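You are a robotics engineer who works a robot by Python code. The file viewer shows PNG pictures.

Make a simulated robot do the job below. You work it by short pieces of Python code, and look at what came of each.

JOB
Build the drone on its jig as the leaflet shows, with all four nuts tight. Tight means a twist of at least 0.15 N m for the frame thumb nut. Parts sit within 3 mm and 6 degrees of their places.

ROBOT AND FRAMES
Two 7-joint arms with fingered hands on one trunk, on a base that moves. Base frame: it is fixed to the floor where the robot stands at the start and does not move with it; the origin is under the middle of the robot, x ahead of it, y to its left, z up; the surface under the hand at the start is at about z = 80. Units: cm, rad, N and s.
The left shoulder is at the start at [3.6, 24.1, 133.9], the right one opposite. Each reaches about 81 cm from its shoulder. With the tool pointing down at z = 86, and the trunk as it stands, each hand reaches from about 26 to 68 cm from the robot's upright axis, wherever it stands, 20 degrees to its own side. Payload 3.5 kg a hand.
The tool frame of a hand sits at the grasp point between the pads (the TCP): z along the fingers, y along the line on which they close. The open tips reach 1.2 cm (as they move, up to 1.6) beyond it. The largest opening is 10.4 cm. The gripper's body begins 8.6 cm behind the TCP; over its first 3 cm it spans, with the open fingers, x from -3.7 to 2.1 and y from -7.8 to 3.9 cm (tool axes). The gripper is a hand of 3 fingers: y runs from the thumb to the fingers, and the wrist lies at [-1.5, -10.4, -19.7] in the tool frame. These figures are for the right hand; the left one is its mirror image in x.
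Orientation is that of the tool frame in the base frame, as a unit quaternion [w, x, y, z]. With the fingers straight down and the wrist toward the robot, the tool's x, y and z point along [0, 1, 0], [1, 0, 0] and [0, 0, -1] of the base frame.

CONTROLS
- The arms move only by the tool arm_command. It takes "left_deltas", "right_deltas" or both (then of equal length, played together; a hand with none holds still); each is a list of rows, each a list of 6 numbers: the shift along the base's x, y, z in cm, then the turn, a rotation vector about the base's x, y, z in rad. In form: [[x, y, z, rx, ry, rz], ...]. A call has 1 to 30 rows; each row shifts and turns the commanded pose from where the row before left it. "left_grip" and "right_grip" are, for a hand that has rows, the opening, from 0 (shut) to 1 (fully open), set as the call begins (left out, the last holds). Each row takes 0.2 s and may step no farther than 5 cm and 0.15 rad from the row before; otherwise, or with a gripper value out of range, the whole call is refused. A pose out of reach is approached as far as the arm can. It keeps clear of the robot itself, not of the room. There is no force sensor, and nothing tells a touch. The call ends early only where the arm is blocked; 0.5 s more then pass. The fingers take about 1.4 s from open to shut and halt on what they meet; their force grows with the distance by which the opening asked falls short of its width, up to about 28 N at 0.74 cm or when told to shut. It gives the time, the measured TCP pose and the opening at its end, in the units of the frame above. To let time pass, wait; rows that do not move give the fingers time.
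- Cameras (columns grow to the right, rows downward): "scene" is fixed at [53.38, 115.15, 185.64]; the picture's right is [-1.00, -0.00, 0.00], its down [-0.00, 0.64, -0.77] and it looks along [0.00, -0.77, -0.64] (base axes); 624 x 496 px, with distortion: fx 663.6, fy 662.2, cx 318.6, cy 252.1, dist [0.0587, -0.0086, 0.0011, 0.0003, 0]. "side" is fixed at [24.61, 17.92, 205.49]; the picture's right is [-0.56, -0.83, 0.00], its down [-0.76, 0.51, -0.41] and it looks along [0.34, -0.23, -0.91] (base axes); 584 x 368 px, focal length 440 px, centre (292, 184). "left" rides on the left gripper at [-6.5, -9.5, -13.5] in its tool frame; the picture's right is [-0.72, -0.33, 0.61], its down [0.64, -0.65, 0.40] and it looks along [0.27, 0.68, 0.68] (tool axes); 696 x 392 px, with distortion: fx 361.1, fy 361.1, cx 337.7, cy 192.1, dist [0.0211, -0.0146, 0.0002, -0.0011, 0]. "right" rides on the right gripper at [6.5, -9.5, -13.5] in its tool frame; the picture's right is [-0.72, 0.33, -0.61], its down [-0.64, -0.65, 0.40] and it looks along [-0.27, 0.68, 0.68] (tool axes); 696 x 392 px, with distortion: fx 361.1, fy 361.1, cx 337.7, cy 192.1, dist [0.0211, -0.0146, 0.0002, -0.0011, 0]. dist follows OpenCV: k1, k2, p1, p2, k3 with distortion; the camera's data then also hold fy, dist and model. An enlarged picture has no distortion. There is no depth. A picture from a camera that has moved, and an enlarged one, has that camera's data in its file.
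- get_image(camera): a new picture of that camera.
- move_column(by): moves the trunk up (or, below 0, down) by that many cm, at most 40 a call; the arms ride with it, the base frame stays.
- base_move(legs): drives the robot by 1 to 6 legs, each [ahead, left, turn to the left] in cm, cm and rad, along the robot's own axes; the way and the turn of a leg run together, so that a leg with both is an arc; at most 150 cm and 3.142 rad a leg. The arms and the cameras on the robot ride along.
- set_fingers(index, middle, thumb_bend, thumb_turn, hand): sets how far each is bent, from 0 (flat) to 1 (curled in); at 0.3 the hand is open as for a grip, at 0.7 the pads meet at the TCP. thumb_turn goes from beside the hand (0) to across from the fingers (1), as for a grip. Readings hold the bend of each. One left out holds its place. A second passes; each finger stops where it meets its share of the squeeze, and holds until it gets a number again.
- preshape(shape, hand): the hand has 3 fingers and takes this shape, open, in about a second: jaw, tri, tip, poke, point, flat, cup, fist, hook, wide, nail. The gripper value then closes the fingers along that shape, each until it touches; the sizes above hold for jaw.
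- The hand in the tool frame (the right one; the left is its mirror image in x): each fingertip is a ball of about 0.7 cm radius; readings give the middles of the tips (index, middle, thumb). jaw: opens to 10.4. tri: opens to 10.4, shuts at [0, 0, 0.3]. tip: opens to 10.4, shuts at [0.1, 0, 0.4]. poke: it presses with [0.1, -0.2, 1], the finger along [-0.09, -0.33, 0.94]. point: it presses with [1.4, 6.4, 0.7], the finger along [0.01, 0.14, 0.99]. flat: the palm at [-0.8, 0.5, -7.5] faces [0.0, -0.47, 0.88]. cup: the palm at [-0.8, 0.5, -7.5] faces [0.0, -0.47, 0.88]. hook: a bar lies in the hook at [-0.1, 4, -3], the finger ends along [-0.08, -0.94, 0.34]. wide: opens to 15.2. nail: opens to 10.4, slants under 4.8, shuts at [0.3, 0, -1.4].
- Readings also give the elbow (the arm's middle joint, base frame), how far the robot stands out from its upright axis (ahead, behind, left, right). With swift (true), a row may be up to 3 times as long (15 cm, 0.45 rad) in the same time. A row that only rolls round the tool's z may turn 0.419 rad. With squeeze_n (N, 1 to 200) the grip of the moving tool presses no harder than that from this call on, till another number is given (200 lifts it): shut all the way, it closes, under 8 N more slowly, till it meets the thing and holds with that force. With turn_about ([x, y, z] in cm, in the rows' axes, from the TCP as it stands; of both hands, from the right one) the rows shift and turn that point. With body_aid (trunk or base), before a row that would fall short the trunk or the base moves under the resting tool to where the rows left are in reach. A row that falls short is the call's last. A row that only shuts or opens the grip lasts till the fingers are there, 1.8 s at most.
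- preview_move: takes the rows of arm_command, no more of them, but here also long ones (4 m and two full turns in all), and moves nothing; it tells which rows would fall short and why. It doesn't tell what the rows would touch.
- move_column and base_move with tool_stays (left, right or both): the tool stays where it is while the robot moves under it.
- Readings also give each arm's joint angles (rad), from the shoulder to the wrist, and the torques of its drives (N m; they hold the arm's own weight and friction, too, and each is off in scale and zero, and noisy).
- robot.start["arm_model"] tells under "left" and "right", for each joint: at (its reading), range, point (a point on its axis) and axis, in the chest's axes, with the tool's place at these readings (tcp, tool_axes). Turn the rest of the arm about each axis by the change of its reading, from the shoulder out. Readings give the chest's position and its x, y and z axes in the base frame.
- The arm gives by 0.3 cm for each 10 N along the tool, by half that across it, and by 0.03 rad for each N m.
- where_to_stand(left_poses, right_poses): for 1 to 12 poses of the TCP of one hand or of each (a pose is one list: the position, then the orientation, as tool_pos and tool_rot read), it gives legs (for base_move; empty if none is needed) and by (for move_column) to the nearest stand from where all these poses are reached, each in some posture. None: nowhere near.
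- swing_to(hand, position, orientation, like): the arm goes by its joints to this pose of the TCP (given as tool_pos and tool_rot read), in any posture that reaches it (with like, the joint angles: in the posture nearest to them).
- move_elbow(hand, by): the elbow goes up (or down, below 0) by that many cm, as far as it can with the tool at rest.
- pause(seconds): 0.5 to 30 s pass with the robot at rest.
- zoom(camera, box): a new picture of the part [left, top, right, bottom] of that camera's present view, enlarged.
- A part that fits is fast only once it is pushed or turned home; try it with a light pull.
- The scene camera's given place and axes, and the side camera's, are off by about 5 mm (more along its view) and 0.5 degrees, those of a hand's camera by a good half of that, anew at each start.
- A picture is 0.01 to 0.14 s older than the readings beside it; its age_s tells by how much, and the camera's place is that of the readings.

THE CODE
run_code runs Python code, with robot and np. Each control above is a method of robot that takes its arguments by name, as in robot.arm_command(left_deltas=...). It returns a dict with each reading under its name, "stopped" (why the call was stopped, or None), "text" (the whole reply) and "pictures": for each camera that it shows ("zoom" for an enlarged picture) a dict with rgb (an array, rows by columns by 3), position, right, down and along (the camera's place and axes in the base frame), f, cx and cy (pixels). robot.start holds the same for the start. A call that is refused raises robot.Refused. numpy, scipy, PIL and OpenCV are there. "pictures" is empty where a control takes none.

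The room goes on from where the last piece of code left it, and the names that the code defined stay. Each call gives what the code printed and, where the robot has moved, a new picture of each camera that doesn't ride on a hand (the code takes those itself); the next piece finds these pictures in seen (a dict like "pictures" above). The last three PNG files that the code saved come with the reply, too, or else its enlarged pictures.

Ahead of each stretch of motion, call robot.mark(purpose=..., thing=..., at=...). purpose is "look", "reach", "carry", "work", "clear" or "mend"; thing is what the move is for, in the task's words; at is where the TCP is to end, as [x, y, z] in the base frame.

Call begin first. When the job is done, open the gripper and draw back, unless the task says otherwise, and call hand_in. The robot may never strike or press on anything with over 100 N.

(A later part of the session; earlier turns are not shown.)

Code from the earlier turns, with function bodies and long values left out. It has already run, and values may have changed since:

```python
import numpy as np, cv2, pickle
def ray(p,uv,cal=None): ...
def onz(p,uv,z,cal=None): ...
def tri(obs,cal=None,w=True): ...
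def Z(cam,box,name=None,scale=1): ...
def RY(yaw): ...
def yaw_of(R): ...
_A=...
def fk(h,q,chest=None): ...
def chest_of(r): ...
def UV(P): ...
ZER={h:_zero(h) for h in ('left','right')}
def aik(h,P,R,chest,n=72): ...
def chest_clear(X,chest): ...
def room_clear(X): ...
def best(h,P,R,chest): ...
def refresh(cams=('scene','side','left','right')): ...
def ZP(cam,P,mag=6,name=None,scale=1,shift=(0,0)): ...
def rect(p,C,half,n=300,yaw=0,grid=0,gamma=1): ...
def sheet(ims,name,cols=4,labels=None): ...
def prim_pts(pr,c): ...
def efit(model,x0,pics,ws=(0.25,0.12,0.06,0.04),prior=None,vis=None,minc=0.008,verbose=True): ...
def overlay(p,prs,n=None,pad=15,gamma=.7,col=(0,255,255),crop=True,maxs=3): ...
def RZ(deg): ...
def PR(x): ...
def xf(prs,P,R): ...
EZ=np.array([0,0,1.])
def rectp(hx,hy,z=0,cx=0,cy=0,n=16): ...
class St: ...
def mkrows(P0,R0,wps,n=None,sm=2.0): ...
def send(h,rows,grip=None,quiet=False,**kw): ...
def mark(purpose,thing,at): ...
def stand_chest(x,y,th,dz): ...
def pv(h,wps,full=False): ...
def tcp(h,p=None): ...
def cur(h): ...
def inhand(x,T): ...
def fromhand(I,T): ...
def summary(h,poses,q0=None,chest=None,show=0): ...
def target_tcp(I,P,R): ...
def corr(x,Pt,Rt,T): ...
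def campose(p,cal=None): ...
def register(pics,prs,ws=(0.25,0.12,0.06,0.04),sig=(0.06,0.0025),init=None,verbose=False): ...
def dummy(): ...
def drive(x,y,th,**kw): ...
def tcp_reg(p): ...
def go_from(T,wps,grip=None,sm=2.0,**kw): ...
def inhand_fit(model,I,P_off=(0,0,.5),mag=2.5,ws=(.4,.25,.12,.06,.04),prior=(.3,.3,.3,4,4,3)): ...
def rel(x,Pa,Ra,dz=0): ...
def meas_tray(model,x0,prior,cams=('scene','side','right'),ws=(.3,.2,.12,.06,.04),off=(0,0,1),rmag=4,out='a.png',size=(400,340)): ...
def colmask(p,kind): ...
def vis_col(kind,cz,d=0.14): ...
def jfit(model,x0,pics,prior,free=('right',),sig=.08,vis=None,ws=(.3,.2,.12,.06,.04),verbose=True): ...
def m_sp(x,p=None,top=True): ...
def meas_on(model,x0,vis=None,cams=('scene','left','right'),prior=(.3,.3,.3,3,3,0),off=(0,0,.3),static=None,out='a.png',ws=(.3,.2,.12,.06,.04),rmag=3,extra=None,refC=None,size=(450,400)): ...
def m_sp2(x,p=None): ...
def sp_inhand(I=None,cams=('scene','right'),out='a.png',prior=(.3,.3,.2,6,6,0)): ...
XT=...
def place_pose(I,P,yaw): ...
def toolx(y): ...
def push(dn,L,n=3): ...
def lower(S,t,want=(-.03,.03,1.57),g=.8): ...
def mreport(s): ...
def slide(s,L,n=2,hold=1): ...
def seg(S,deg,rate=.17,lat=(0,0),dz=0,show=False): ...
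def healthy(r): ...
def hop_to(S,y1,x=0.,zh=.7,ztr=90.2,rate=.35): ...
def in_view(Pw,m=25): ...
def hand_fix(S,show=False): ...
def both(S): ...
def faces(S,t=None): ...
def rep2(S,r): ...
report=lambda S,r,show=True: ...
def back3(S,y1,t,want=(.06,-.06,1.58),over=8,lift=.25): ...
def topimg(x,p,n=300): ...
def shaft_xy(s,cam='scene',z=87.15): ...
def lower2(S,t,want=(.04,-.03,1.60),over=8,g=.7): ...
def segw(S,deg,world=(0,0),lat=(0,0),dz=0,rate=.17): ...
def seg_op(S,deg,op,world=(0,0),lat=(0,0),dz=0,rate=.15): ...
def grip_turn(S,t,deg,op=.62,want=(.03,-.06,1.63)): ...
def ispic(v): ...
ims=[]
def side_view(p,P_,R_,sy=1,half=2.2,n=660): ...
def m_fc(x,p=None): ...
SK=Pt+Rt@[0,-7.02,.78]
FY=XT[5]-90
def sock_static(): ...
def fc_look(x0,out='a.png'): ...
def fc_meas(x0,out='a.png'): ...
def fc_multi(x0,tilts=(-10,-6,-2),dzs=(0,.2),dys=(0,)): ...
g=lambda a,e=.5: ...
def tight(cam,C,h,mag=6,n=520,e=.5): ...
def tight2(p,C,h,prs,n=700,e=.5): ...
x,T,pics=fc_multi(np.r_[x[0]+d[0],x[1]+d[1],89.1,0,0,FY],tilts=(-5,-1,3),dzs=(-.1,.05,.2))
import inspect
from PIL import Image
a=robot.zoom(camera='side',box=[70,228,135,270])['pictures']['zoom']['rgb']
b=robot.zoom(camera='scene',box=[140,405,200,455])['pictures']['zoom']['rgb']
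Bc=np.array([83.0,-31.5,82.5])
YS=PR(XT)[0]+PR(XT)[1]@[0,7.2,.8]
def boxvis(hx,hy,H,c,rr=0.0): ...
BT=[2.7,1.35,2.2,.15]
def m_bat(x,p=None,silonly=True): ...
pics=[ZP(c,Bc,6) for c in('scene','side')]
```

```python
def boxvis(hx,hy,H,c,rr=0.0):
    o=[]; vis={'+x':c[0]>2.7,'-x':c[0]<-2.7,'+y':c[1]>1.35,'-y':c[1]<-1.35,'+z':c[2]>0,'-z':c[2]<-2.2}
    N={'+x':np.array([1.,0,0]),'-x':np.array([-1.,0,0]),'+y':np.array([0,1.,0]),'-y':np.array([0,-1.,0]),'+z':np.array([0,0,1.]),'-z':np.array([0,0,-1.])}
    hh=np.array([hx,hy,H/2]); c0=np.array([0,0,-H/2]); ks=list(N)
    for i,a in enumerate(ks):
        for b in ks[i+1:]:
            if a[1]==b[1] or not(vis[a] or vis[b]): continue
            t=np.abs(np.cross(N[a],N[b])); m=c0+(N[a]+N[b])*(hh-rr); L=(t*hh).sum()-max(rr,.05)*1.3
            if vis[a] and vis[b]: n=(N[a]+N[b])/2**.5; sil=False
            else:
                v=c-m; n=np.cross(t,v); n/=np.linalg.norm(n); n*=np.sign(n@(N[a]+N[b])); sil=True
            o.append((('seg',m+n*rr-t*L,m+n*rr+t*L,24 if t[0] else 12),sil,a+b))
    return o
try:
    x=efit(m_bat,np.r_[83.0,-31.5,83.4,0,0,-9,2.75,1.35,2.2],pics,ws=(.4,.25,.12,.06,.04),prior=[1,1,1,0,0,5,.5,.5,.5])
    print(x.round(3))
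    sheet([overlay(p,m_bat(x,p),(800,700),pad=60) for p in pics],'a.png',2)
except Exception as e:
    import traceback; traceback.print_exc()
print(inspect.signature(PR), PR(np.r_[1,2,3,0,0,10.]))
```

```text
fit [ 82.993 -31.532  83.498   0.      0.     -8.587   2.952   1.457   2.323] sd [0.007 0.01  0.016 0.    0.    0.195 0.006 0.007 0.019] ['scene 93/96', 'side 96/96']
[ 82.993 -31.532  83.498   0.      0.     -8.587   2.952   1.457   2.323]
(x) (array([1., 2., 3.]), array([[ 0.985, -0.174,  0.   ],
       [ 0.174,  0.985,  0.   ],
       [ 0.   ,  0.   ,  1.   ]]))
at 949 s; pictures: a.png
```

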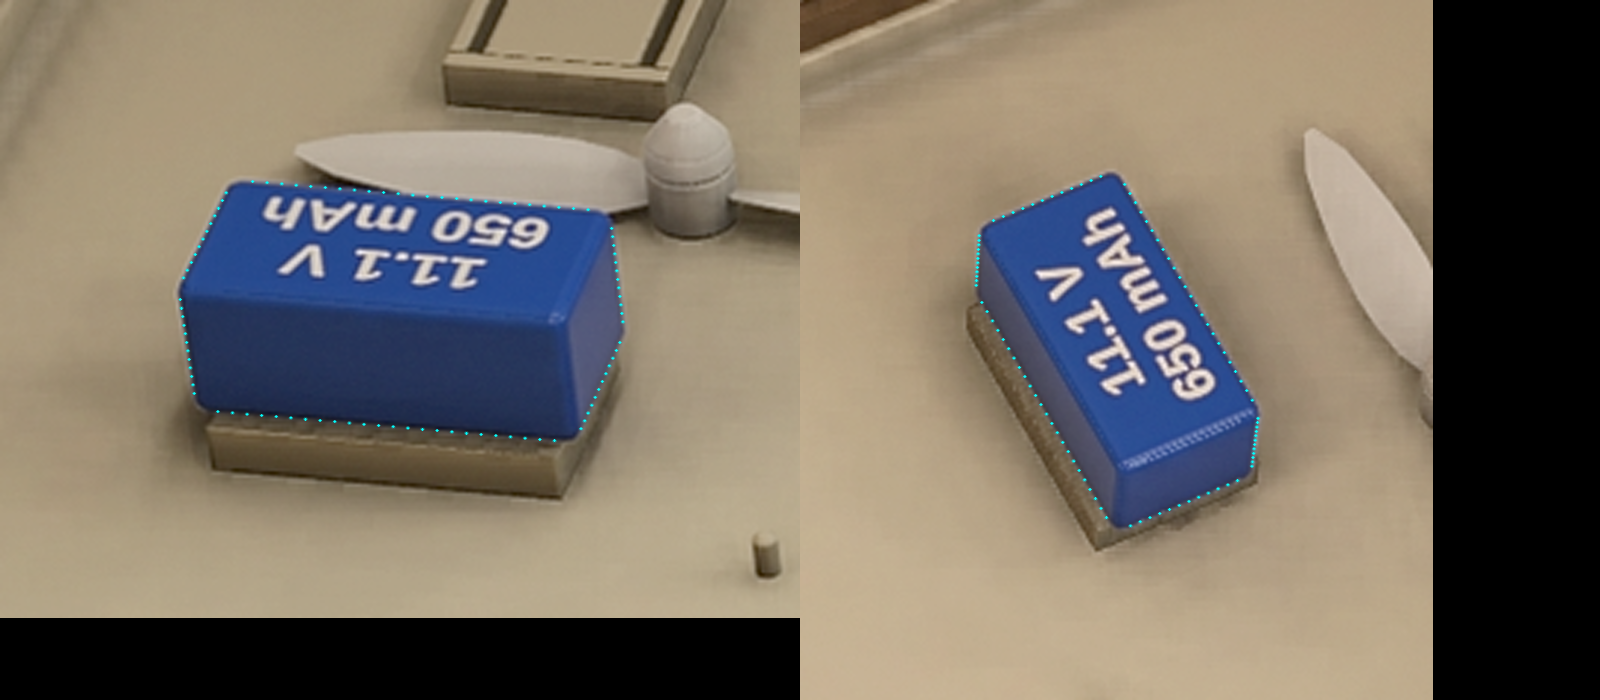

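```python
BT[3]=.25
x=efit(m_bat,np.r_[83.0,-31.5,83.5,0,0,-8.6,3,1.5,2.4],pics,ws=(.25,.12,.06,.04),prior=[1,1,1,0,0,5,.5,.5,.5]); print(x.round(3))
ch=chest_of(St.r)
print(best('right',np.array([58.3,14.7,89.]),RY(-9.8),ch))
print(best('right',np.array([83,-31.5,82.5]),RY(-9.8),ch))
PP={'g1':np.array([86.0,-49.8,81.2]),'w1':np.array([79.4,-36.8,81.2]),'g2':np.array([36.3,-37.2,81.2]),'w2':np.array([46.6,-19,81.2])}
ims=[tight(c,PP[k],7,6,450,.8) for c in('scene','side') for k in PP]
sheet(ims,'a.png',4)
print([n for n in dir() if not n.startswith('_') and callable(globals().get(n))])
```

```text
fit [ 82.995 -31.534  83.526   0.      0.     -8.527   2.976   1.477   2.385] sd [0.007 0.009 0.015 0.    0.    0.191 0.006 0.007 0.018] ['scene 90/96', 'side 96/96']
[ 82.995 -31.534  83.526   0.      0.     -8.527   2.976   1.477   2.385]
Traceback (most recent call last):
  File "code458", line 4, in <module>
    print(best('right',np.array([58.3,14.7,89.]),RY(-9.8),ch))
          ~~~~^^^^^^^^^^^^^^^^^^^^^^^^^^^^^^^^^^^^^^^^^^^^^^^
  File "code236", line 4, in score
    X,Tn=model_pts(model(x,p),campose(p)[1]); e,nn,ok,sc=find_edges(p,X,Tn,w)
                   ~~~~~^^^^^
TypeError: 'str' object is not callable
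at 949 s; pictures: none, as the robot has not moved
```

```python
def best2(h,P,R,chest,n=90):
    try: q,E,d=aik(h,np.array(P,float),R,chest,n)
    except Exception as e: return -9,None,None,0
    if q is None or len(q)==0: return -9,None,None,0
    rg=_A[h][5]; jm=np.minimum(q-rg[:,0],rg[:,1]-q).min(1); rc=room_clear(E); W=P+R@ZER[h][2]
    F=E[None]*np.linspace(0,1,5)[:,None,None]+W*(1-np.linspace(0,1,5)[:,None,None]); cc=chest_clear(F,chest).min(0)
    s=np.minimum(np.minimum(jm,(rc-6)/20),np.minimum((cc-4)/20,(E[:,2]-92)/20)); i=np.argmax(s)
    return s[i],q[i],E[i],d
ch=chest_of(St.r)
for P,y in (((58.3,14.7,89.),-9.8),((83,-31.5,82.5),-9.8),((46.6,-19,81.7),-9),((36.3,-37.2,81.7),-9)):
    print(best2('right',np.array(P),RY(y),ch))
PP={'g1':np.array([86.0,-49.8,81.2]),'w1':np.array([79.4,-36.8,81.2]),'g2':np.array([36.3,-37.2,81.2]),'w2':np.array([46.6,-19,81.2])}
ims=[tight(c,PP[k],7,6,450,.8) for c in('scene','side') for k in PP]
sheet(ims,'a.png',4)
```

```text
(np.float64(0.5575956774097757), array([ 1.7  ,  0.314, -1.944,  1.589,  0.948, -1.45 ,  2.037]), array([ 48.48 , -11.063, 118.91 ]), np.float64(44.75743755834159))
(np.float64(0.3037580729322029), array([ 1.436,  0.779, -2.256,  0.339,  2.311, -0.487,  0.088]), array([ 46.825, -25.957, 112.194]), np.float64(58.13909223223342))
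(np.float64(0.06955447540080772), array([ 1.674,  1.432, -2.481,  2.444,  0.116, -1.293,  2.107]), array([ 36.595, -41.727, 117.541]), np.float64(25.31835995766038))
(np.float64(0.17135688391098025), array([-0.961,  0.122,  0.897,  2.342,  0.741, -0.883,  0.127]), array([ -1.809, -33.327, 104.649]), np.float64(27.946776977665134))
at 949 s; pictures: a.png
```

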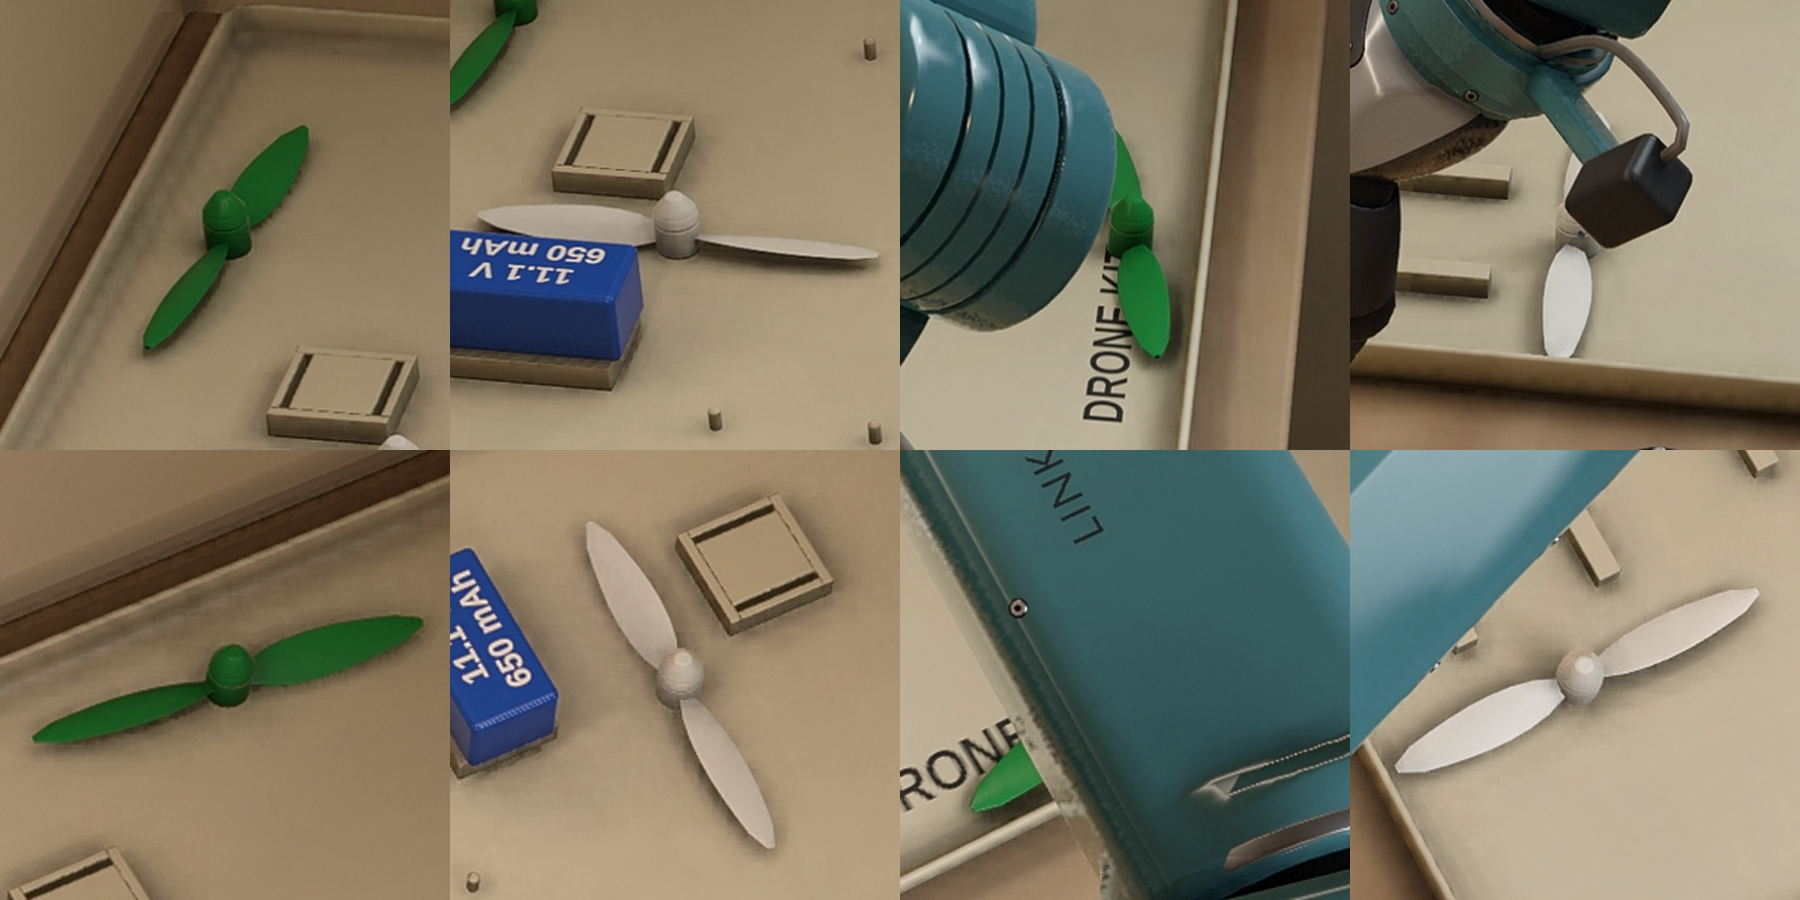

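```python
ims=[tight(c,PP[k],2.2,6,600,.8) for k in ('w1','g1') for c in('scene','side')]
sheet(ims,'a.png',2)
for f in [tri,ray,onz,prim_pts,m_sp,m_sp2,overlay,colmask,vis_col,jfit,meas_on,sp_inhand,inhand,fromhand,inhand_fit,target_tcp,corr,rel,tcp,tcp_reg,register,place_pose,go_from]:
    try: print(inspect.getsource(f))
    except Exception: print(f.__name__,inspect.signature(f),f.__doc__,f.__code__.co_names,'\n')
```

```text
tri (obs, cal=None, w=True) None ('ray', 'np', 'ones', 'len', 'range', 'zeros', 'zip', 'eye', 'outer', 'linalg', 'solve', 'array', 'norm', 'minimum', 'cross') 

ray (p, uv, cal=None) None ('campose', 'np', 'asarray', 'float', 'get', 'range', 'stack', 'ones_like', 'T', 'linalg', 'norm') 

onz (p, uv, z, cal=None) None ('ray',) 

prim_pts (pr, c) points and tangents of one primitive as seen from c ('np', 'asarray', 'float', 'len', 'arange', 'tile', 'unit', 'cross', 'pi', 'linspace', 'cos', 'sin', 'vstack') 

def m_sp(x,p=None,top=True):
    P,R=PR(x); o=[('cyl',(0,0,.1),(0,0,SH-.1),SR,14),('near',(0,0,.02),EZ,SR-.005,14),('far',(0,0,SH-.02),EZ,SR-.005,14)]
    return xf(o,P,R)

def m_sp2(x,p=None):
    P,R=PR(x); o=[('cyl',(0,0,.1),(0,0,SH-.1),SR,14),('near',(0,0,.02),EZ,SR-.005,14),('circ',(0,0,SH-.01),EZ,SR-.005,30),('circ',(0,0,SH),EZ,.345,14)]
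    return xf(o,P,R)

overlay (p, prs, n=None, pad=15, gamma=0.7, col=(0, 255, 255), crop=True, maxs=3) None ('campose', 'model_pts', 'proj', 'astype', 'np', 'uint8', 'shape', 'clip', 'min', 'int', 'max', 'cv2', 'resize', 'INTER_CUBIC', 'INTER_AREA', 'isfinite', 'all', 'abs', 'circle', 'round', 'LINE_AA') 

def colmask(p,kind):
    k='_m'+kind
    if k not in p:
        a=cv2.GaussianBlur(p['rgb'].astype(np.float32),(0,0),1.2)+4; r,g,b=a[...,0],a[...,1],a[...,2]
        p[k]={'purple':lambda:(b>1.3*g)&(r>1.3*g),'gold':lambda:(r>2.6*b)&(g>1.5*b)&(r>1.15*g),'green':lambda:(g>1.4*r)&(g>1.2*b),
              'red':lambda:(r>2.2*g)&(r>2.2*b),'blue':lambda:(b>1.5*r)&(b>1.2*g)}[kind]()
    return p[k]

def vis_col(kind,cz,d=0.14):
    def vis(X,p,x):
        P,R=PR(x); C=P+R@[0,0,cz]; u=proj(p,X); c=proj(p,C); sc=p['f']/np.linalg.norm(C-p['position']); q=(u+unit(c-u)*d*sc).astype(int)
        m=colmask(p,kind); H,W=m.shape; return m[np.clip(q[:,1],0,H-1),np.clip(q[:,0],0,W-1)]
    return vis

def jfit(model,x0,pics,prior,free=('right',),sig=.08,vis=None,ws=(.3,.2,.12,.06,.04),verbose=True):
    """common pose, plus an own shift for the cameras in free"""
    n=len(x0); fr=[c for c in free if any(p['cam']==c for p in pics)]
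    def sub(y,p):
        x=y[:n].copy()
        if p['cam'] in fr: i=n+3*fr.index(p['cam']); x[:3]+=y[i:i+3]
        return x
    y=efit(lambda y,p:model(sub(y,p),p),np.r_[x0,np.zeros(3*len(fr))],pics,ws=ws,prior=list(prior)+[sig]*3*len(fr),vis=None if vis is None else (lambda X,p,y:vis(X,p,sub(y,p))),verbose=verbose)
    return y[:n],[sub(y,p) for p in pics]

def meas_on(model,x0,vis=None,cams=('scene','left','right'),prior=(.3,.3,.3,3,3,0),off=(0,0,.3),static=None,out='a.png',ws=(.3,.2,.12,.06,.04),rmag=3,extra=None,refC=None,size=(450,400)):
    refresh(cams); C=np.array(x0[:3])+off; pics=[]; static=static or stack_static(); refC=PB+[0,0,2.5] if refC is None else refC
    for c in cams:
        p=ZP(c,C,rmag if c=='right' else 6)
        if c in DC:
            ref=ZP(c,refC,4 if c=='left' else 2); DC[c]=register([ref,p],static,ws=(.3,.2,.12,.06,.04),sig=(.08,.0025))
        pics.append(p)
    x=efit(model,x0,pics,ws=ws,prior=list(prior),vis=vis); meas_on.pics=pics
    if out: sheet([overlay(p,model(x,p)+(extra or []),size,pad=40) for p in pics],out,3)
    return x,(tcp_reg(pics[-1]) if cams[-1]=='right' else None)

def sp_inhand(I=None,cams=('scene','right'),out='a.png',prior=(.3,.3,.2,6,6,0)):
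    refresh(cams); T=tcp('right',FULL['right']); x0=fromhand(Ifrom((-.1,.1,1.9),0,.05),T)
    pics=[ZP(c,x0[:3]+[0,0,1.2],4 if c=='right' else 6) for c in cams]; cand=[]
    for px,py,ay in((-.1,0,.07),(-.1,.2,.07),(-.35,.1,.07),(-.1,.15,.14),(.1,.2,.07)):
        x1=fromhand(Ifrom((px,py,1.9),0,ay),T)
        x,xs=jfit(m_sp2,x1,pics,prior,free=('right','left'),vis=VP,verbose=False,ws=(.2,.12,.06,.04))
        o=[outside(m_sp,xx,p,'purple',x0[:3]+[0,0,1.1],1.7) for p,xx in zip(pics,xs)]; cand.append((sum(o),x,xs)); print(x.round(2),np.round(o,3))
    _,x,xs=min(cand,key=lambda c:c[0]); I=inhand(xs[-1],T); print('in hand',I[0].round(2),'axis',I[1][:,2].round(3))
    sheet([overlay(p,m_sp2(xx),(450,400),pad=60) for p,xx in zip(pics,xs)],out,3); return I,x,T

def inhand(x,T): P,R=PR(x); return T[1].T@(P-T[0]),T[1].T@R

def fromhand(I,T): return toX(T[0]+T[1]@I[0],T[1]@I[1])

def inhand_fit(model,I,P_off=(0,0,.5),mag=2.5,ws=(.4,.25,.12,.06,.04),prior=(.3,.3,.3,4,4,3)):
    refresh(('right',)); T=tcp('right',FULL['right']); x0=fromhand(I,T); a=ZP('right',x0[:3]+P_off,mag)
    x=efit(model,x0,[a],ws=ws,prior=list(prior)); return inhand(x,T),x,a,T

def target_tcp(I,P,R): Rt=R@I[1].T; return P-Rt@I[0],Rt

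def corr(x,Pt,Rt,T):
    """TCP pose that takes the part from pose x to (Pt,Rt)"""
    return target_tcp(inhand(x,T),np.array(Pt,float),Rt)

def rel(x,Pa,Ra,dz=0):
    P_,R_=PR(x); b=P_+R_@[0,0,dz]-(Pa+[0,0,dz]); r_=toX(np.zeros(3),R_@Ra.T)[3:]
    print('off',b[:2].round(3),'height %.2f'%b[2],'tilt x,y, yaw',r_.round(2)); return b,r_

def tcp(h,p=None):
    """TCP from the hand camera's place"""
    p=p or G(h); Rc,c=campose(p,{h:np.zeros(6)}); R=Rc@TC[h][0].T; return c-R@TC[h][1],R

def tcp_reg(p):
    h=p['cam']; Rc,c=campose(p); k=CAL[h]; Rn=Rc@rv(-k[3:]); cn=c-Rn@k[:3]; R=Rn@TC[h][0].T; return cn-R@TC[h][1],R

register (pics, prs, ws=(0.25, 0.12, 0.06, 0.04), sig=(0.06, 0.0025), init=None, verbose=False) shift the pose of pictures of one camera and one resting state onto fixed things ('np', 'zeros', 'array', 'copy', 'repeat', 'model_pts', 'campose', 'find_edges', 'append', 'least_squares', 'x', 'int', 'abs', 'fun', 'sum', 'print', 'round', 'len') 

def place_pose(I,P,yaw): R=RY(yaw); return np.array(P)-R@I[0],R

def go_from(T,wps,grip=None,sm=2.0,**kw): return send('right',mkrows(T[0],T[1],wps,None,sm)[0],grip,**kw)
at 949 s; pictures: a.png
```

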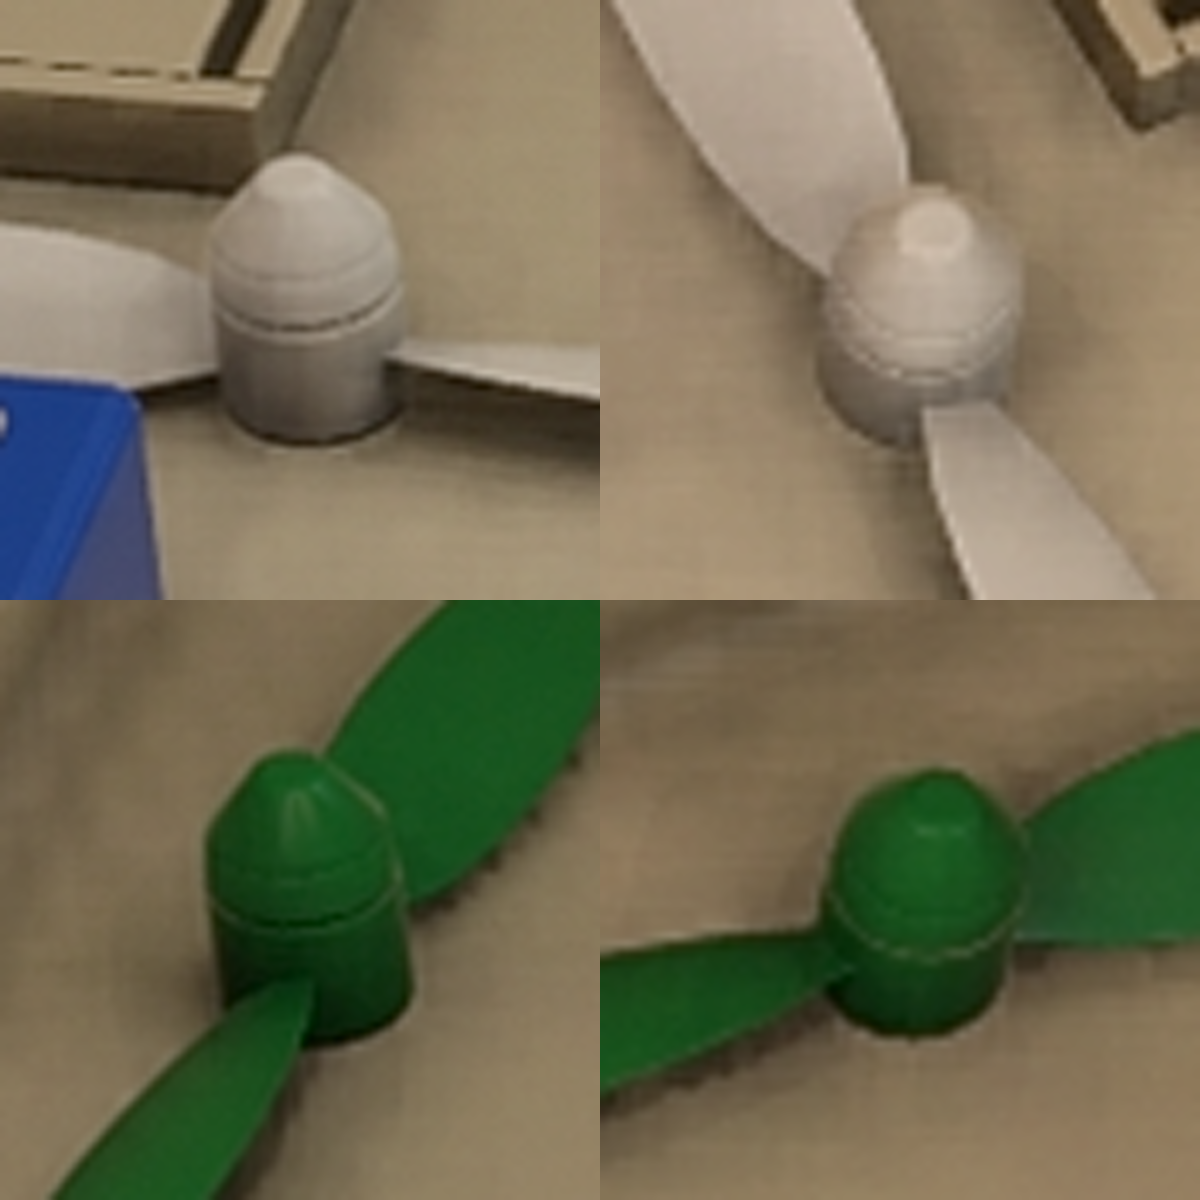

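```python
HR=.70
def m_hub(x,p=None):
    P,R=PR(x[:6]); return xf([('cyl',(0,0,.75),(0,0,1.38),HR,10),('near',(0,0,.02),EZ,HR-.005,14),('near',(0,0,1.0),EZ,HR,14),('far',(0,0,2.0),EZ,.24,8)],P,R)
def m_hub_d(x,p=None):
    P,R=PR(np.r_[x[:3],0,0,0]); return xf([('cyl',(0,0,.75),(0,0,1.38),x[3],10),('near',(0,0,.02),EZ,x[3]-.005,14),('near',(0,0,x[4]),EZ,x[3],14),('far',(0,0,x[5]),EZ,.24,8)],P,R)
HUB={}; ims=[]
for k in('w1','g1'):
    pics=[ZP(c,PP[k],6) for c in('scene','side')]
    x=efit(m_hub_d,np.r_[PP[k][:2],80.3,.7,1.0,2.0],pics,ws=(.25,.12,.06,.04),prior=[.5,.5,.1,.1,.1,.2]); HUB[k]=x
    ims+=[overlay(p,m_hub_d(x,p),(450,450),pad=30,maxs=8) for p in pics]
for k in PP:
    ims.append(rect(ZP('side' if k!='g2' else 'scene',PP[k],6),np.r_[PP[k][:2],80.85],7,450,0,1,.8))
sheet(ims,'a.png',4)
```

```text
fit [ 79.386 -36.927  80.27    0.686   0.918   1.943] sd [0.01  0.015 0.021 0.007 0.021 0.027] ['scene 53/56', 'side 50/56']
fit [ 86.029 -50.021  80.247   0.657   0.926   1.938] sd [0.012 0.018 0.023 0.009 0.021 0.026] ['scene 43/56', 'side 51/56']
at 949 s; pictures: a.png
```

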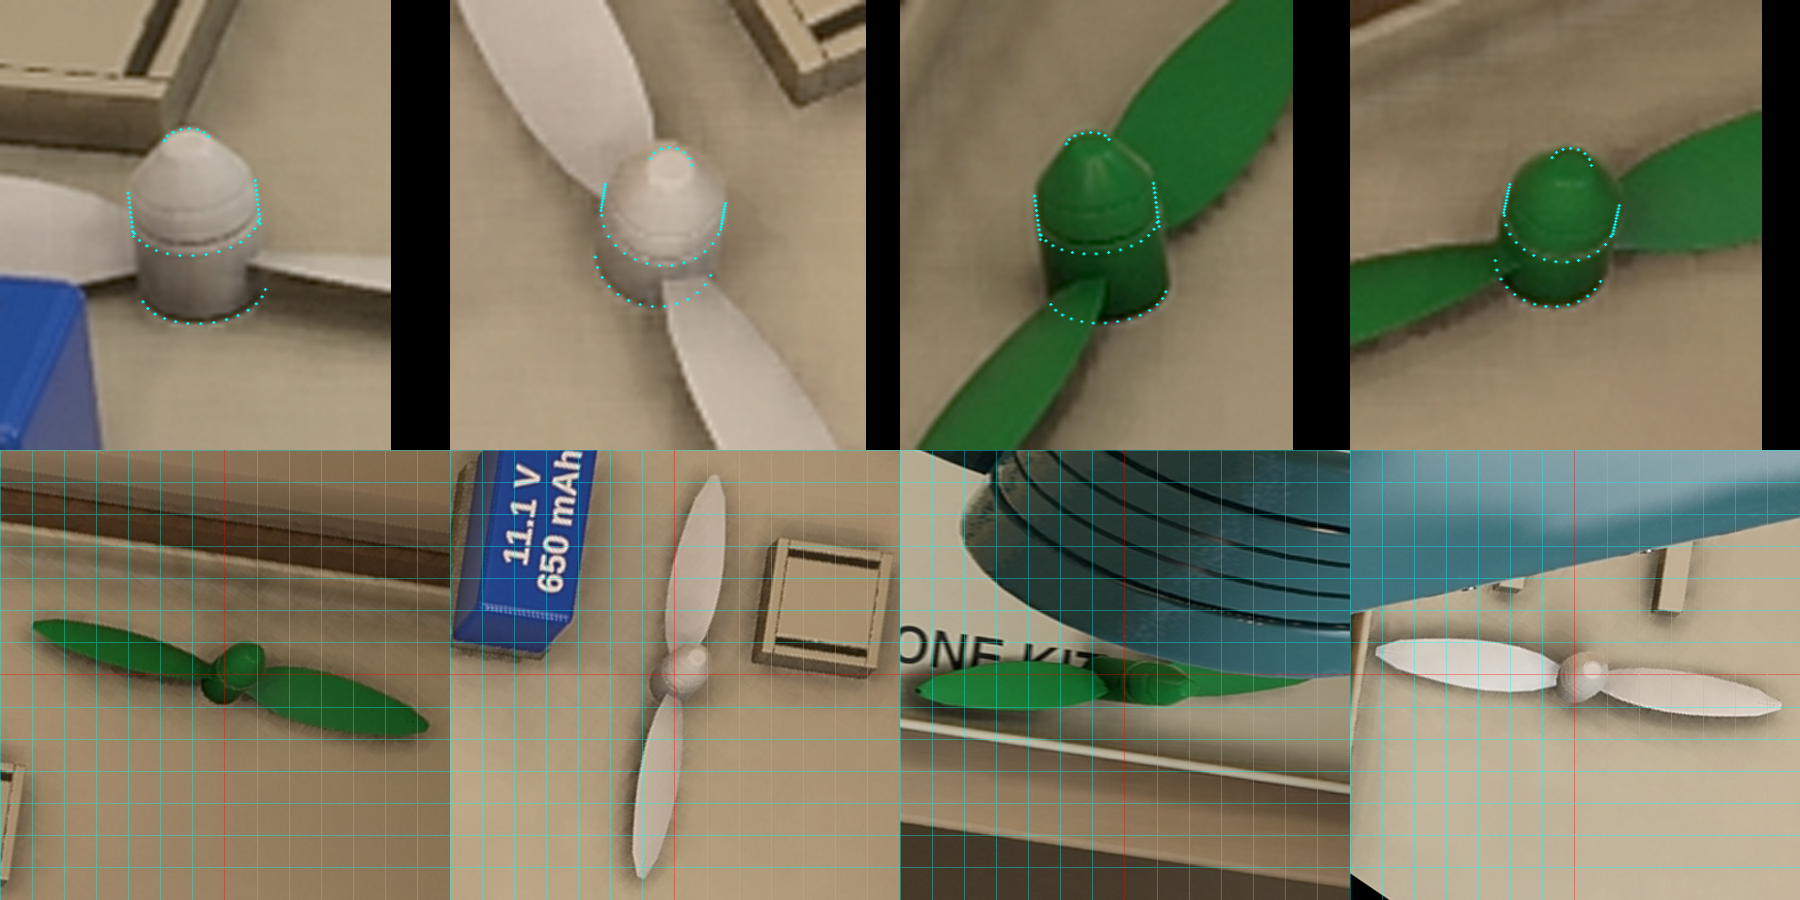

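```python
print(UV(np.array([[13,-2,0.],[2.9,1.6,0],[50,-60,0]])))
print(_A['right'][5].T)
tg={'bat':((83,-31.5,82.6),-8.5),'sock':((58.3,14.7,89.3),-9.8),'g1':((86,-50,81.8),-14),'m+-g':((65.8,-4.55,87.5),35.7),'m-+g':((48.1,19.7,87.5),35.7),
 'w1+':((79.4,-36.9,81.8),79.6),'w1+60':((79.4,-36.9,81.8),62),'w1-':((79.4,-36.9,81.8),-100.4),'w1-82':((79.4,-36.9,81.8),-82),
 'm++-':((69.2,16.4,87.5),-54.4),'m+++':((69.2,16.4,87.5),125.6),'m---':((44.9,-1.1,87.5),-54.4),'m--+':((44.9,-1.1,87.5),125.6),'w2':((46.6,-19,81.8),-7.6),'g2':((36.3,-37.2,81.8),3)}
def tab(st,keys=None):
    ch=stand_chest(*st); o=[]
    for k in keys or tg:
        s,q,E,d=best2('right',np.array(tg[k][0]),RY(tg[k][1]),ch); o.append('%s %.2f(%d)'%(k,s if d<57.6 else -1,d))
    print(st,' '.join(o))
import time; t=time.time()
for st in [(2.9,1.6,24.8,-14),(13,-2,15,-20),(13,-2,0,-20),(13,5,0,-20),(13,10,-15,-20),(13,-2,30,-20),(13,-2,15,-30),(13,-2,15,-10),(13,5,15,-25),(13,15,-30,-20)]:
    tab(st)
print(time.time()-t); dummy()
```

```text
[[ 13.152  -0.171]
 [  2.649   1.988]
 [ 57.864 -52.457]]
[[-1.152 -0.401 -2.566  0.035 -2.862 -2.007 -3.002]
 [ 2.967  2.566  2.566  2.513  2.862  2.007  3.002]]
(2.9, 1.6, 24.8, -14) bat 0.49(57) sock 0.56(44) g1 -9.00(0) m+-g 0.73(41) m-+g 0.61(38) w1+ -9.00(0) w1+60 -9.00(0) w1- -9.00(0) w1-82 -9.00(0) m++- -9.00(0) m+++ -9.00(0) m--- 0.34(32) m--+ 0.51(36) w2 0.04(24) g2 0.22(29)
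(13, -2, 15, -20) bat 0.48(47) sock 0.34(43) g1 0.75(55) m+-g 0.38(33) m-+g 0.32(38) w1+ -1.00(58) w1+60 0.53(55) w1- 0.43(53) w1-82 0.51(50) m++- -9.00(0) m+++ -9.00(0) m--- 0.11(31) m--+ 0.22(29) w2 -9.00(0) g2 -9.00(0)
(13, -2, 0, -20) bat 0.60(52) sock 0.05(48) g1 -9.00(0) m+-g 0.67(39) m-+g 0.10(43) w1+ -9.00(0) w1+60 -9.00(0) w1- -9.00(0) w1-82 0.58(56) m++- -9.00(0) m+++ -9.00(0) m--- 0.04(36) m--+ 0.49(35) w2 -9.00(0) g2 -9.00(0)
(13, 5, 0, -20) bat 0.80(53) sock 0.28(43) g1 -9.00(0) m+-g 0.58(37) m-+g 0.18(37) w1+ -9.00(0) w1+60 -9.00(0) w1- -9.00(0) w1-82 0.64(56) m++- -9.00(0) m+++ -9.00(0) m--- 0.04(30) m--+ 0.37(32) w2 -9.00(0) g2 0.02(23)
(13, 10, -15, -20) bat -9.00(0) sock 0.15(44) g1 -9.00(0) m+-g 0.84(43) m-+g 0.11(38) w1+ -9.00(0) w1+60 -9.00(0) w1- -9.00(0) w1-82 -9.00(0) m++- -9.00(0) m+++ -9.00(0) m--- 0.05(32) m--+ 0.60(38) w2 0.04(24) g2 0.20(28)
(13, -2, 30, -20) bat 0.66(43) sock 0.47(37) g1 0.74(54) m+-g 0.14(27) m-+g 0.36(32) w1+ 0.69(56) w1+60 0.61(53) w1- 0.51(49) w1-82 0.48(46) m++- 0.36(52) m+++ 0.87(52) m--- 0.09(26) m--+ -9.00(0) w2 -9.00(0) g2 0.05(24)
(13, -2, 15, -30) bat 0.47(41) sock 0.33(40) g1 0.68(51) m+-g 0.19(28) m-+g -0.04(35) w1+ 0.48(53) w1+60 0.47(50) w1- 0.32(48) w1-82 0.41(44) m++- 0.08(54) m+++ 0.52(54) m--- -0.25(29) m--+ 0.04(24) w2 -9.00(0) g2 -9.00(0)
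(13, -2, 15, -10) bat 0.73(52) sock 0.34(47) g1 -9.00(0) m+-g 0.63(38) m-+g 0.40(42) w1+ -9.00(0) w1+60 -9.00(0) w1- -9.00(0) w1-82 0.70(55) m++- -9.00(0) m+++ -9.00(0) m--- 0.28(36) m--+ 0.46(35) w2 0.06(25) g2 0.14(27)
(13, 5, 15, -25) bat 0.62(45) sock 0.41(35) g1 0.56(57) m+-g 0.20(28) m-+g 0.06(29) w1+ -9.00(0) w1+60 0.70(56) w1- 0.41(51) w1-82 0.50(48) m++- 0.28(50) m+++ 0.71(52) m--- -9.00(0) m--+ -9.00(0) w2 -9.00(0) g2 0.06(25)
(13, 15, -30, -20) bat -9.00(0) sock 0.02(46) g1 -9.00(0) m+-g 0.52(50) m-+g 0.07(39) w1+ -9.00(0) w1+60 -9.00(0) w1- -9.00(0) w1-82 -9.00(0) m++- -9.00(0) m+++ -9.00(0) m--- 0.09(34) m--+ 0.62(44) w2 0.31(31) g2 0.42(36)
0.36719226837158203
at 949 s; pictures: z.png
```

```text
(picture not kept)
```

```python
def chain(st,seq,q0=None,P0=None,verbose=True):
    ch=stand_chest(*st); q=np.array(St.r['right_joint angles']) if q0 is None else q0
    P,R=P0 if P0 is not None else fk('right',q,ch)[:2]
    out=[]
    for k in seq:
        T,y=np.array(tg[k][0]),tg[k][1]; y0=yaw_of(R); 
        y0=getattr(chain,'y',y0) if out else y0
        n=30; poses=[]
        for s in np.linspace(0,1,6)[1:]: poses.append((P+[0,0,s*max(0,93-P[2])],RY(y0)))
        A=poses[-1][0]; B=np.r_[T[:2],93]
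        for s in np.linspace(0,1,n)[1:]: poses.append((A+(B-A)*s,RY(y0+(y-y0)*s)))
        for s in np.linspace(0,1,6)[1:]: poses.append((B+(T-B)*s,RY(y)))
        if verbose: print(k,end=' '); s=summary('right',poses,q,ch)
        q=s[-1,:7]; P,R=poses[-1]; chain.y=y; out.append(s)
    return out
print(yaw_of(RY(30)), [np.shape(a) for a in fk('right',np.array(St.r['right_joint angles']),chest_of(St.r))])
for st in [(13,-2,30,-20),(12,-3,33,-22)]:
    print(st); chain(st,['bat','sock','g1','m+-g','w1+','m+++'])
    chain(st,['bat','sock','g1','m+-g','w1-','m++-'])
```

```text
29.999999999999996 [(3,), (3, 3), (7, 3), (7, 3)]
(13, -2, 30, -20)
bat minElbZ 109 roomElb 14.4 roomWr 16.3 chest 18.9 jm [1.2 0.9 0.8 0.2 1.8 0.2 1. ] err 0.000 maxstep 0.06 end [ 1.6   1.59 -1.79  1.66  0.93 -0.79  1.1 ] [ 49. -44. 113.]
sock minElbZ 112 roomElb 14.4 roomWr 18.4 chest 17.2 jm [1.2 0.7 0.8 0.2 1.8 0.  0.7] err 0.000 maxstep 0.07 end [ 1.71  0.31 -1.67  1.96  1.01 -1.93  2.29] [ 61.  -9. 112.]
g1 minElbZ 112 roomElb 12.0 roomWr 14.1 chest 16.5 jm [1.1 0.7 0.6 0.1 1.1 0.  0.7] err 0.000 maxstep 0.15 end [ 1.65  1.55 -1.98  0.97  1.74 -0.51  0.22] [ 50. -43. 112.]
m+-g minElbZ 113 roomElb 11.4 roomWr 14.1 chest 22.2 jm [1.1 0.7 0.6 0.1 1.2 0.9 1.9] err 0.000 maxstep 0.10 end [ 1.72  1.36 -1.79  2.37  0.79 -1.05  1.13] [ 55. -39. 113.]
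w1+ minElbZ 111 roomElb 12.7 roomWr 15.5 chest 22.2 jm [1.  0.8 0.6 0.1 0.2 0.5 1.2] err 0.000 maxstep 0.11 end [ 1.57  1.39 -1.93  0.75  2.65 -1.27 -1.82] [ 54. -40. 111.]
m+++ minElbZ 112 roomElb 16.9 roomWr 16.0 chest 27.3 jm [1.  0.9 0.6 0.8 0.3 0.5 1.2] err 0.000 maxstep 0.09 end [ 1.73  0.5  -1.76  1.12  2.26 -1.11 -1.26] [ 63. -15. 112.]
bat minElbZ 109 roomElb 14.4 roomWr 16.3 chest 18.9 jm [1.2 0.9 0.8 0.2 1.8 0.2 1. ] err 0.000 maxstep 0.06 end [ 1.6   1.59 -1.79  1.66  0.93 -0.79  1.1 ] [ 49. -44. 113.]
sock minElbZ 112 roomElb 14.4 roomWr 18.4 chest 17.2 jm [1.2 0.7 0.8 0.2 1.8 0.  0.7] err 0.000 maxstep 0.07 end [ 1.71  0.31 -1.67  1.96  1.01 -1.93  2.29] [ 61.  -9. 112.]
g1 minElbZ 112 roomElb 12.0 roomWr 14.1 chest 16.5 jm [1.1 0.7 0.6 0.1 1.1 0.  0.7] err 0.000 maxstep 0.15 end [ 1.65  1.55 -1.98  0.97  1.74 -0.51  0.22] [ 50. -43. 112.]
m+-g minElbZ 113 roomElb 11.4 roomWr 14.1 chest 22.2 jm [1.1 0.7 0.6 0.1 1.2 0.9 1.9] err 0.000 maxstep 0.10 end [ 1.72  1.36 -1.79  2.37  0.79 -1.05  1.13] [ 55. -39. 113.]
w1- minElbZ 111 roomElb 17.6 roomWr 15.5 chest 22.2 jm [1.1 1.1 0.8 0.1 1.7 0.1 0.6] err 0.000 maxstep 0.09 end [ 1.61  1.29 -1.79  1.32  1.16 -1.66  2.37] [ 56. -37. 111.]
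m++- minElbZ 112 roomElb 21.0 roomWr 17.8 chest 20.7 jm [1.  0.5 0.7 0.8 1.4 0.  0.3] err 0.000 maxstep 0.07 end [ 1.78  0.08 -1.86  1.13  1.33 -1.85  2.5 ] [ 59.  -3. 114.]
(12, -3, 33, -22)
bat minElbZ 106 roomElb 14.6 roomWr 14.7 chest 17.6 jm [1.2 0.8 0.8 0.2 1.7 0.2 1. ] err 0.000 maxstep 0.08 end [ 1.67  1.69 -1.78  1.7   0.96 -0.83  1.04] [ 49. -44. 111.]
sock minElbZ 111 roomElb 14.6 roomWr 18.4 chest 16.6 jm [1.1 0.8 0.8 0.2 1.7 0.  0.7] err 0.000 maxstep 0.07 end [ 1.81  0.37 -1.68  2.    1.09 -1.93  2.32] [ 62.  -9. 112.]
g1 minElbZ 110 roomElb 12.3 roomWr 14.1 chest 15.9 jm [1.  0.7 0.5 0.1 1.2 0.  0.7] err 0.000 maxstep 0.15 end [ 1.86  1.66 -2.04  1.02  1.63 -0.59  0.24] [ 49. -43. 110.]
m+-g minElbZ 110 roomElb 11.7 roomWr 14.1 chest 22.2 jm [1.  0.6 0.6 0.1 1.3 0.8 1.9] err 0.000 maxstep 0.10 end [ 1.83  1.45 -1.81  2.41  0.86 -1.09  1.1 ] [ 55. -39. 111.]
w1+ minElbZ 110 roomElb 12.9 roomWr 15.5 chest 22.2 jm [0.9 0.7 0.5 0.1 0.3 0.5 1.2] err 0.000 maxstep 0.11 end [ 1.77  1.5  -2.04  0.83  2.59 -1.28 -1.77] [ 53. -41. 110.]
m+++ minElbZ 111 roomElb 17.0 roomWr 16.0 chest 28.1 jm [0.9 0.9 0.6 0.8 0.4 0.5 1.3] err 0.000 maxstep 0.10 end [ 1.81  0.59 -1.78  1.2   2.27 -1.11 -1.21] [ 63. -16. 112.]
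bat minElbZ 106 roomElb 14.6 roomWr 14.7 chest 17.6 jm [1.2 0.8 0.8 0.2 1.7 0.2 1. ] err 0.000 maxstep 0.08 end [ 1.67  1.69 -1.78  1.7   0.96 -0.83  1.04] [ 49. -44. 111.]
sock minElbZ 111 roomElb 14.6 roomWr 18.4 chest 16.6 jm [1.1 0.8 0.8 0.2 1.7 0.  0.7] err 0.000 maxstep 0.07 end [ 1.81  0.37 -1.68  2.    1.09 -1.93  2.32] [ 62.  -9. 112.]
g1 minElbZ 110 roomElb 12.3 roomWr 14.1 chest 15.9 jm [1.  0.7 0.5 0.1 1.2 0.  0.7] err 0.000 maxstep 0.15 end [ 1.86  1.66 -2.04  1.02  1.63 -0.59  0.24] [ 49. -43. 110.]
m+-g minElbZ 110 roomElb 11.7 roomWr 14.1 chest 22.2 jm [1.  0.6 0.6 0.1 1.3 0.8 1.9] err 0.000 maxstep 0.10 end [ 1.83  1.45 -1.81  2.41  0.86 -1.09  1.1 ] [ 55. -39. 111.]
w1- minElbZ 111 roomElb 17.6 roomWr 15.5 chest 22.2 jm [0.8 1.  0.5 0.1 1.7 0.  0.6] err 0.000 maxstep 0.12 end [ 1.91  1.37 -2.07  1.38  1.21 -1.66  2.37] [ 56. -38. 111.]
m++- minElbZ 112 roomElb 21.0 roomWr 17.8 chest 20.8 jm [0.7 0.5 0.4 0.7 1.3 0.  0.3] err 0.000 maxstep 0.10 end [ 1.93  0.14 -1.98  1.2   1.48 -1.8   2.54] [ 59.  -3. 115.]
at 949 s; pictures: none, as the robot has not moved
```

```python
import io,contextlib
res=[]
rg=_A['right'][5]
for x,y in((13,-2),(12.4,-6),(11.9,-10),(13.5,2),(10,-4)):
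    for th in(20,25,30,36):
        for dz in(-14,-17,-20,-24):
            st=(x,y,th,dz)
            with contextlib.redirect_stdout(io.StringIO()):
                o=chain(st,['bat','sock','g1','m+-g','w1+','m+++'])
            m=[np.minimum(s[-6:,:7]-rg[:,0],rg[:,1]-s[-6:,:7]).min() for s in o]; err=max(s[:,10].max() for s in o)
            rc=min(room_clear(s[:,7:10]).min() for s in o); mm=min(np.minimum(s[:,:7]-rg[:,0],rg[:,1]-s[:,:7]).min() for s in o)
            if err<.02: res.append((round(min(m),2),st,np.round(m,2).tolist(),round(rc,1),round(mm,2)))
for r_ in sorted(res,reverse=True)[:14]: print(r_)
```

```text
(np.float64(0.13), (11.9, -10, 30, -17), [0.79, 0.13, 0.7, 0.31, 0.3, 0.16], np.float64(5.9), np.float64(0.12))
(np.float64(0.12), (12.4, -6, 25, -17), [0.81, 0.12, 0.77, 0.31, 0.35, 0.31], np.float64(8.0), np.float64(0.12))
(np.float64(0.12), (11.9, -10, 36, -14), [0.69, 0.14, 0.53, 0.27, 0.12, 0.49], np.float64(7.0), np.float64(0.12))
(np.float64(0.11), (13, -2, 20, -17), [0.83, 0.11, 0.7, 0.31, 0.16, 0.42], np.float64(10.3), np.float64(0.11))
(np.float64(0.11), (10, -4, 30, -17), [0.77, 0.11, 0.66, 0.29, 0.11, 0.48], np.float64(10.9), np.float64(0.11))
(np.float64(0.1), (10, -4, 25, -20), [0.86, 0.1, 0.74, 0.33, 0.28, 0.4], np.float64(10.2), np.float64(0.1))
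(np.float64(0.08), (12.4, -6, 30, -14), [0.72, 0.13, 0.65, 0.28, 0.08, 0.52], np.float64(8.8), np.float64(0.08))
(np.float64(0.08), (12.4, -6, 30, -17), [0.76, 0.08, 0.66, 0.23, 0.21, 0.6], np.float64(8.6), np.float64(0.08))
(np.float64(0.08), (11.9, -10, 36, -17), [0.72, 0.08, 0.58, 0.22, 0.17, 0.58], np.float64(6.7), np.float64(0.08))
(np.float64(0.07), (13, -2, 25, -17), [0.78, 0.07, 0.78, 0.23, 0.26, 0.61], np.float64(10.7), np.float64(0.07))
(np.float64(0.07), (13, -2, 20, -20), [0.87, 0.07, 0.84, 0.27, 0.49, 0.51], np.float64(10.1), np.float64(0.07))
(np.float64(0.07), (12.4, -6, 25, -20), [0.82, 0.07, 0.81, 0.27, 0.44, 0.52], np.float64(7.8), np.float64(0.07))
(np.float64(0.07), (11.9, -10, 30, -20), [0.75, 0.07, 0.75, 0.27, 0.4, 0.47], np.float64(5.8), np.float64(0.07))
(np.float64(0.06), (13, -2, 36, -14), [0.6, 0.06, 0.23, 0.12, 0.06, 0.74], np.float64(12.5), np.float64(0.06))
at 949 s; pictures: none, as the robot has not moved
```

```python
xc,T,tip=fc_meas(np.r_[SK[:2],88.55,0,0,FY],out=None)
Pt,Rt=PR(XT)
sheet([tight('left',SK+Rt@[-1.6,1.6,0],1.2,6,600,.6),tight('left',SK+Rt@[-1.6,-1.,0],1.2,6,600,.6),tight('right',SK+Rt@[-1.6,1.2,0],1.2,6,600,.6)],'a.png',3)
```

```text
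fit [  55.938    0.741   88.583    1.48     1.479 -100.302] sd [0.008 0.009 0.009 0.277 0.294 0.336] ['scene 36/117', 'left 67/117', 'right 61/117']
off [0.023 0.04 ] height 0.01 tilt x,y, yaw [ 1.48  1.48 -0.53]
pins in socket axes [-0.025  0.073 -0.637]
at 949 s; pictures: a.png
```

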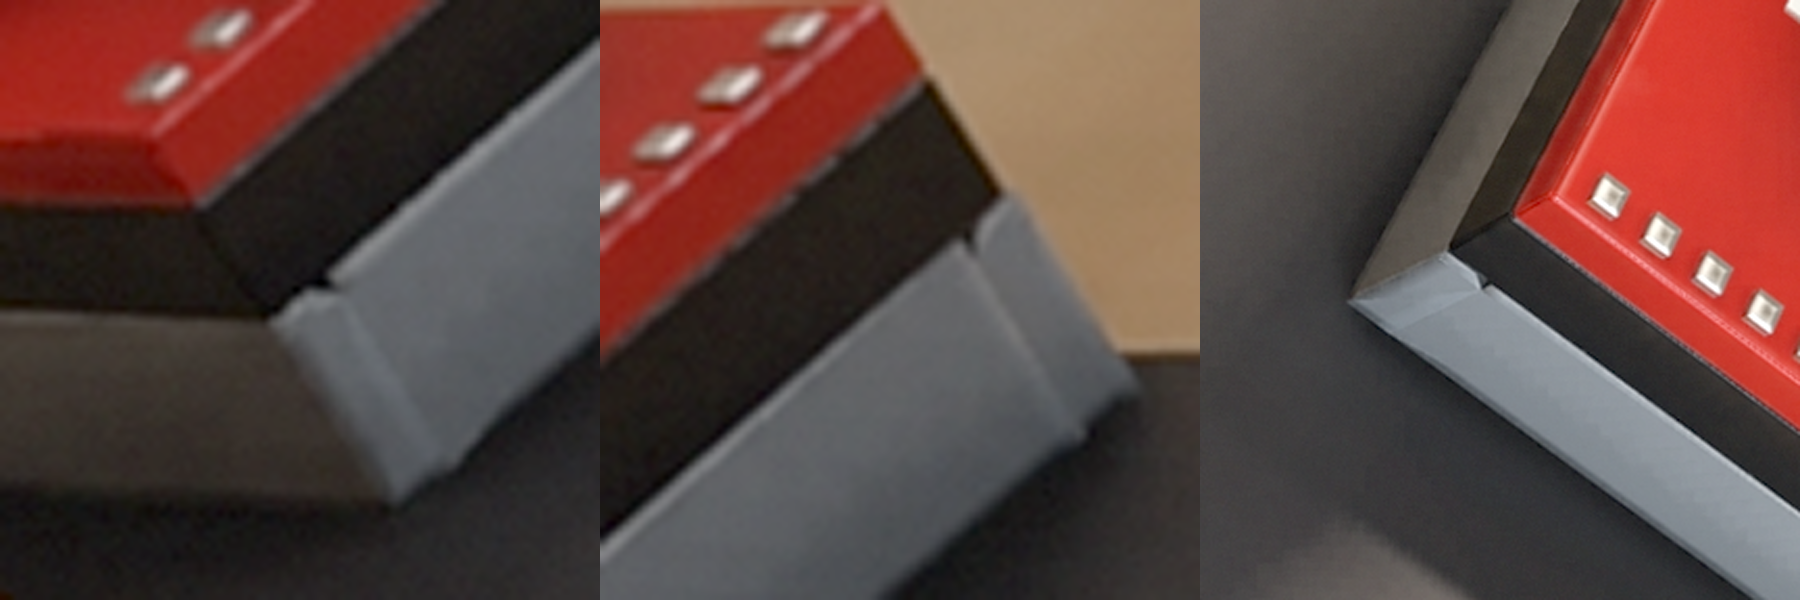

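```python
mark('clear','red flight controller',[56.1,0.6,92.5])
r=send('right',[[0,0,1.2,0,0,0],[0,0,1.8,0,0,0],[0,0,1.0,0,0,0]])
BT[:3]=[2.98,1.48,2.39]; XB=np.r_[82.995,-31.534,83.526,0,0,-8.55]
NS=(11,-3.5,28,-19)
def pre(P,yaw,st,dzc):
    """pose now that the base move to st and a column move of dzc turn into (P,yaw)"""
    x0,y0,t0=St.r['robot x, y, heading']; dth=st[2]-np.degrees(t0)
    return np.r_[x0,y0,-dzc]+RZ(-dth)@(np.array(P,float)-[st[0],st[1],0]),yaw-dth
Gb=XB[:3]+0.15*toolx(-8.55)+[0,0,-.85]
Pp,yp=pre(Gb+[0,0,8],-8.55,NS,-5); print(Pp,yp)
T=cur('right'); rows,poses=mkrows(T[0],T[1],[(T[0]+[4,-8,3.5],RY(-10)),(Pp,RY(yp))],None,2.0); s=summary('right',poses); print(len(rows))
sheet([tight('scene',SK+[0,0,.5],3.5,6,600),tight('left',SK+[0,0,.5],3.5,6,600)],'a.png',3)
```

```text
r t=950.5 [56.01  0.46 92.92] tilt/yaw [-0.56  0.13 -9.41] w 0.0 q [ 1.61  0.84 -1.72  2.14  0.8  -1.66  1.94] elb [ 48. -27. 118.] clr 32 
[ 73.182 -30.281  95.676] -11.798223250348439
minElbZ 118 roomElb 16.3 roomWr 27.0 chest 21.9 jm [1.3 1.1 0.8 0.3 1.8 0.4 1.1] err 0.000 maxstep 0.13 end [ 1.7   1.44 -1.71  1.54  1.06 -0.98  0.93] [ 38. -41. 119.]
11
at 950 s; pictures: scene, side, a.png
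```

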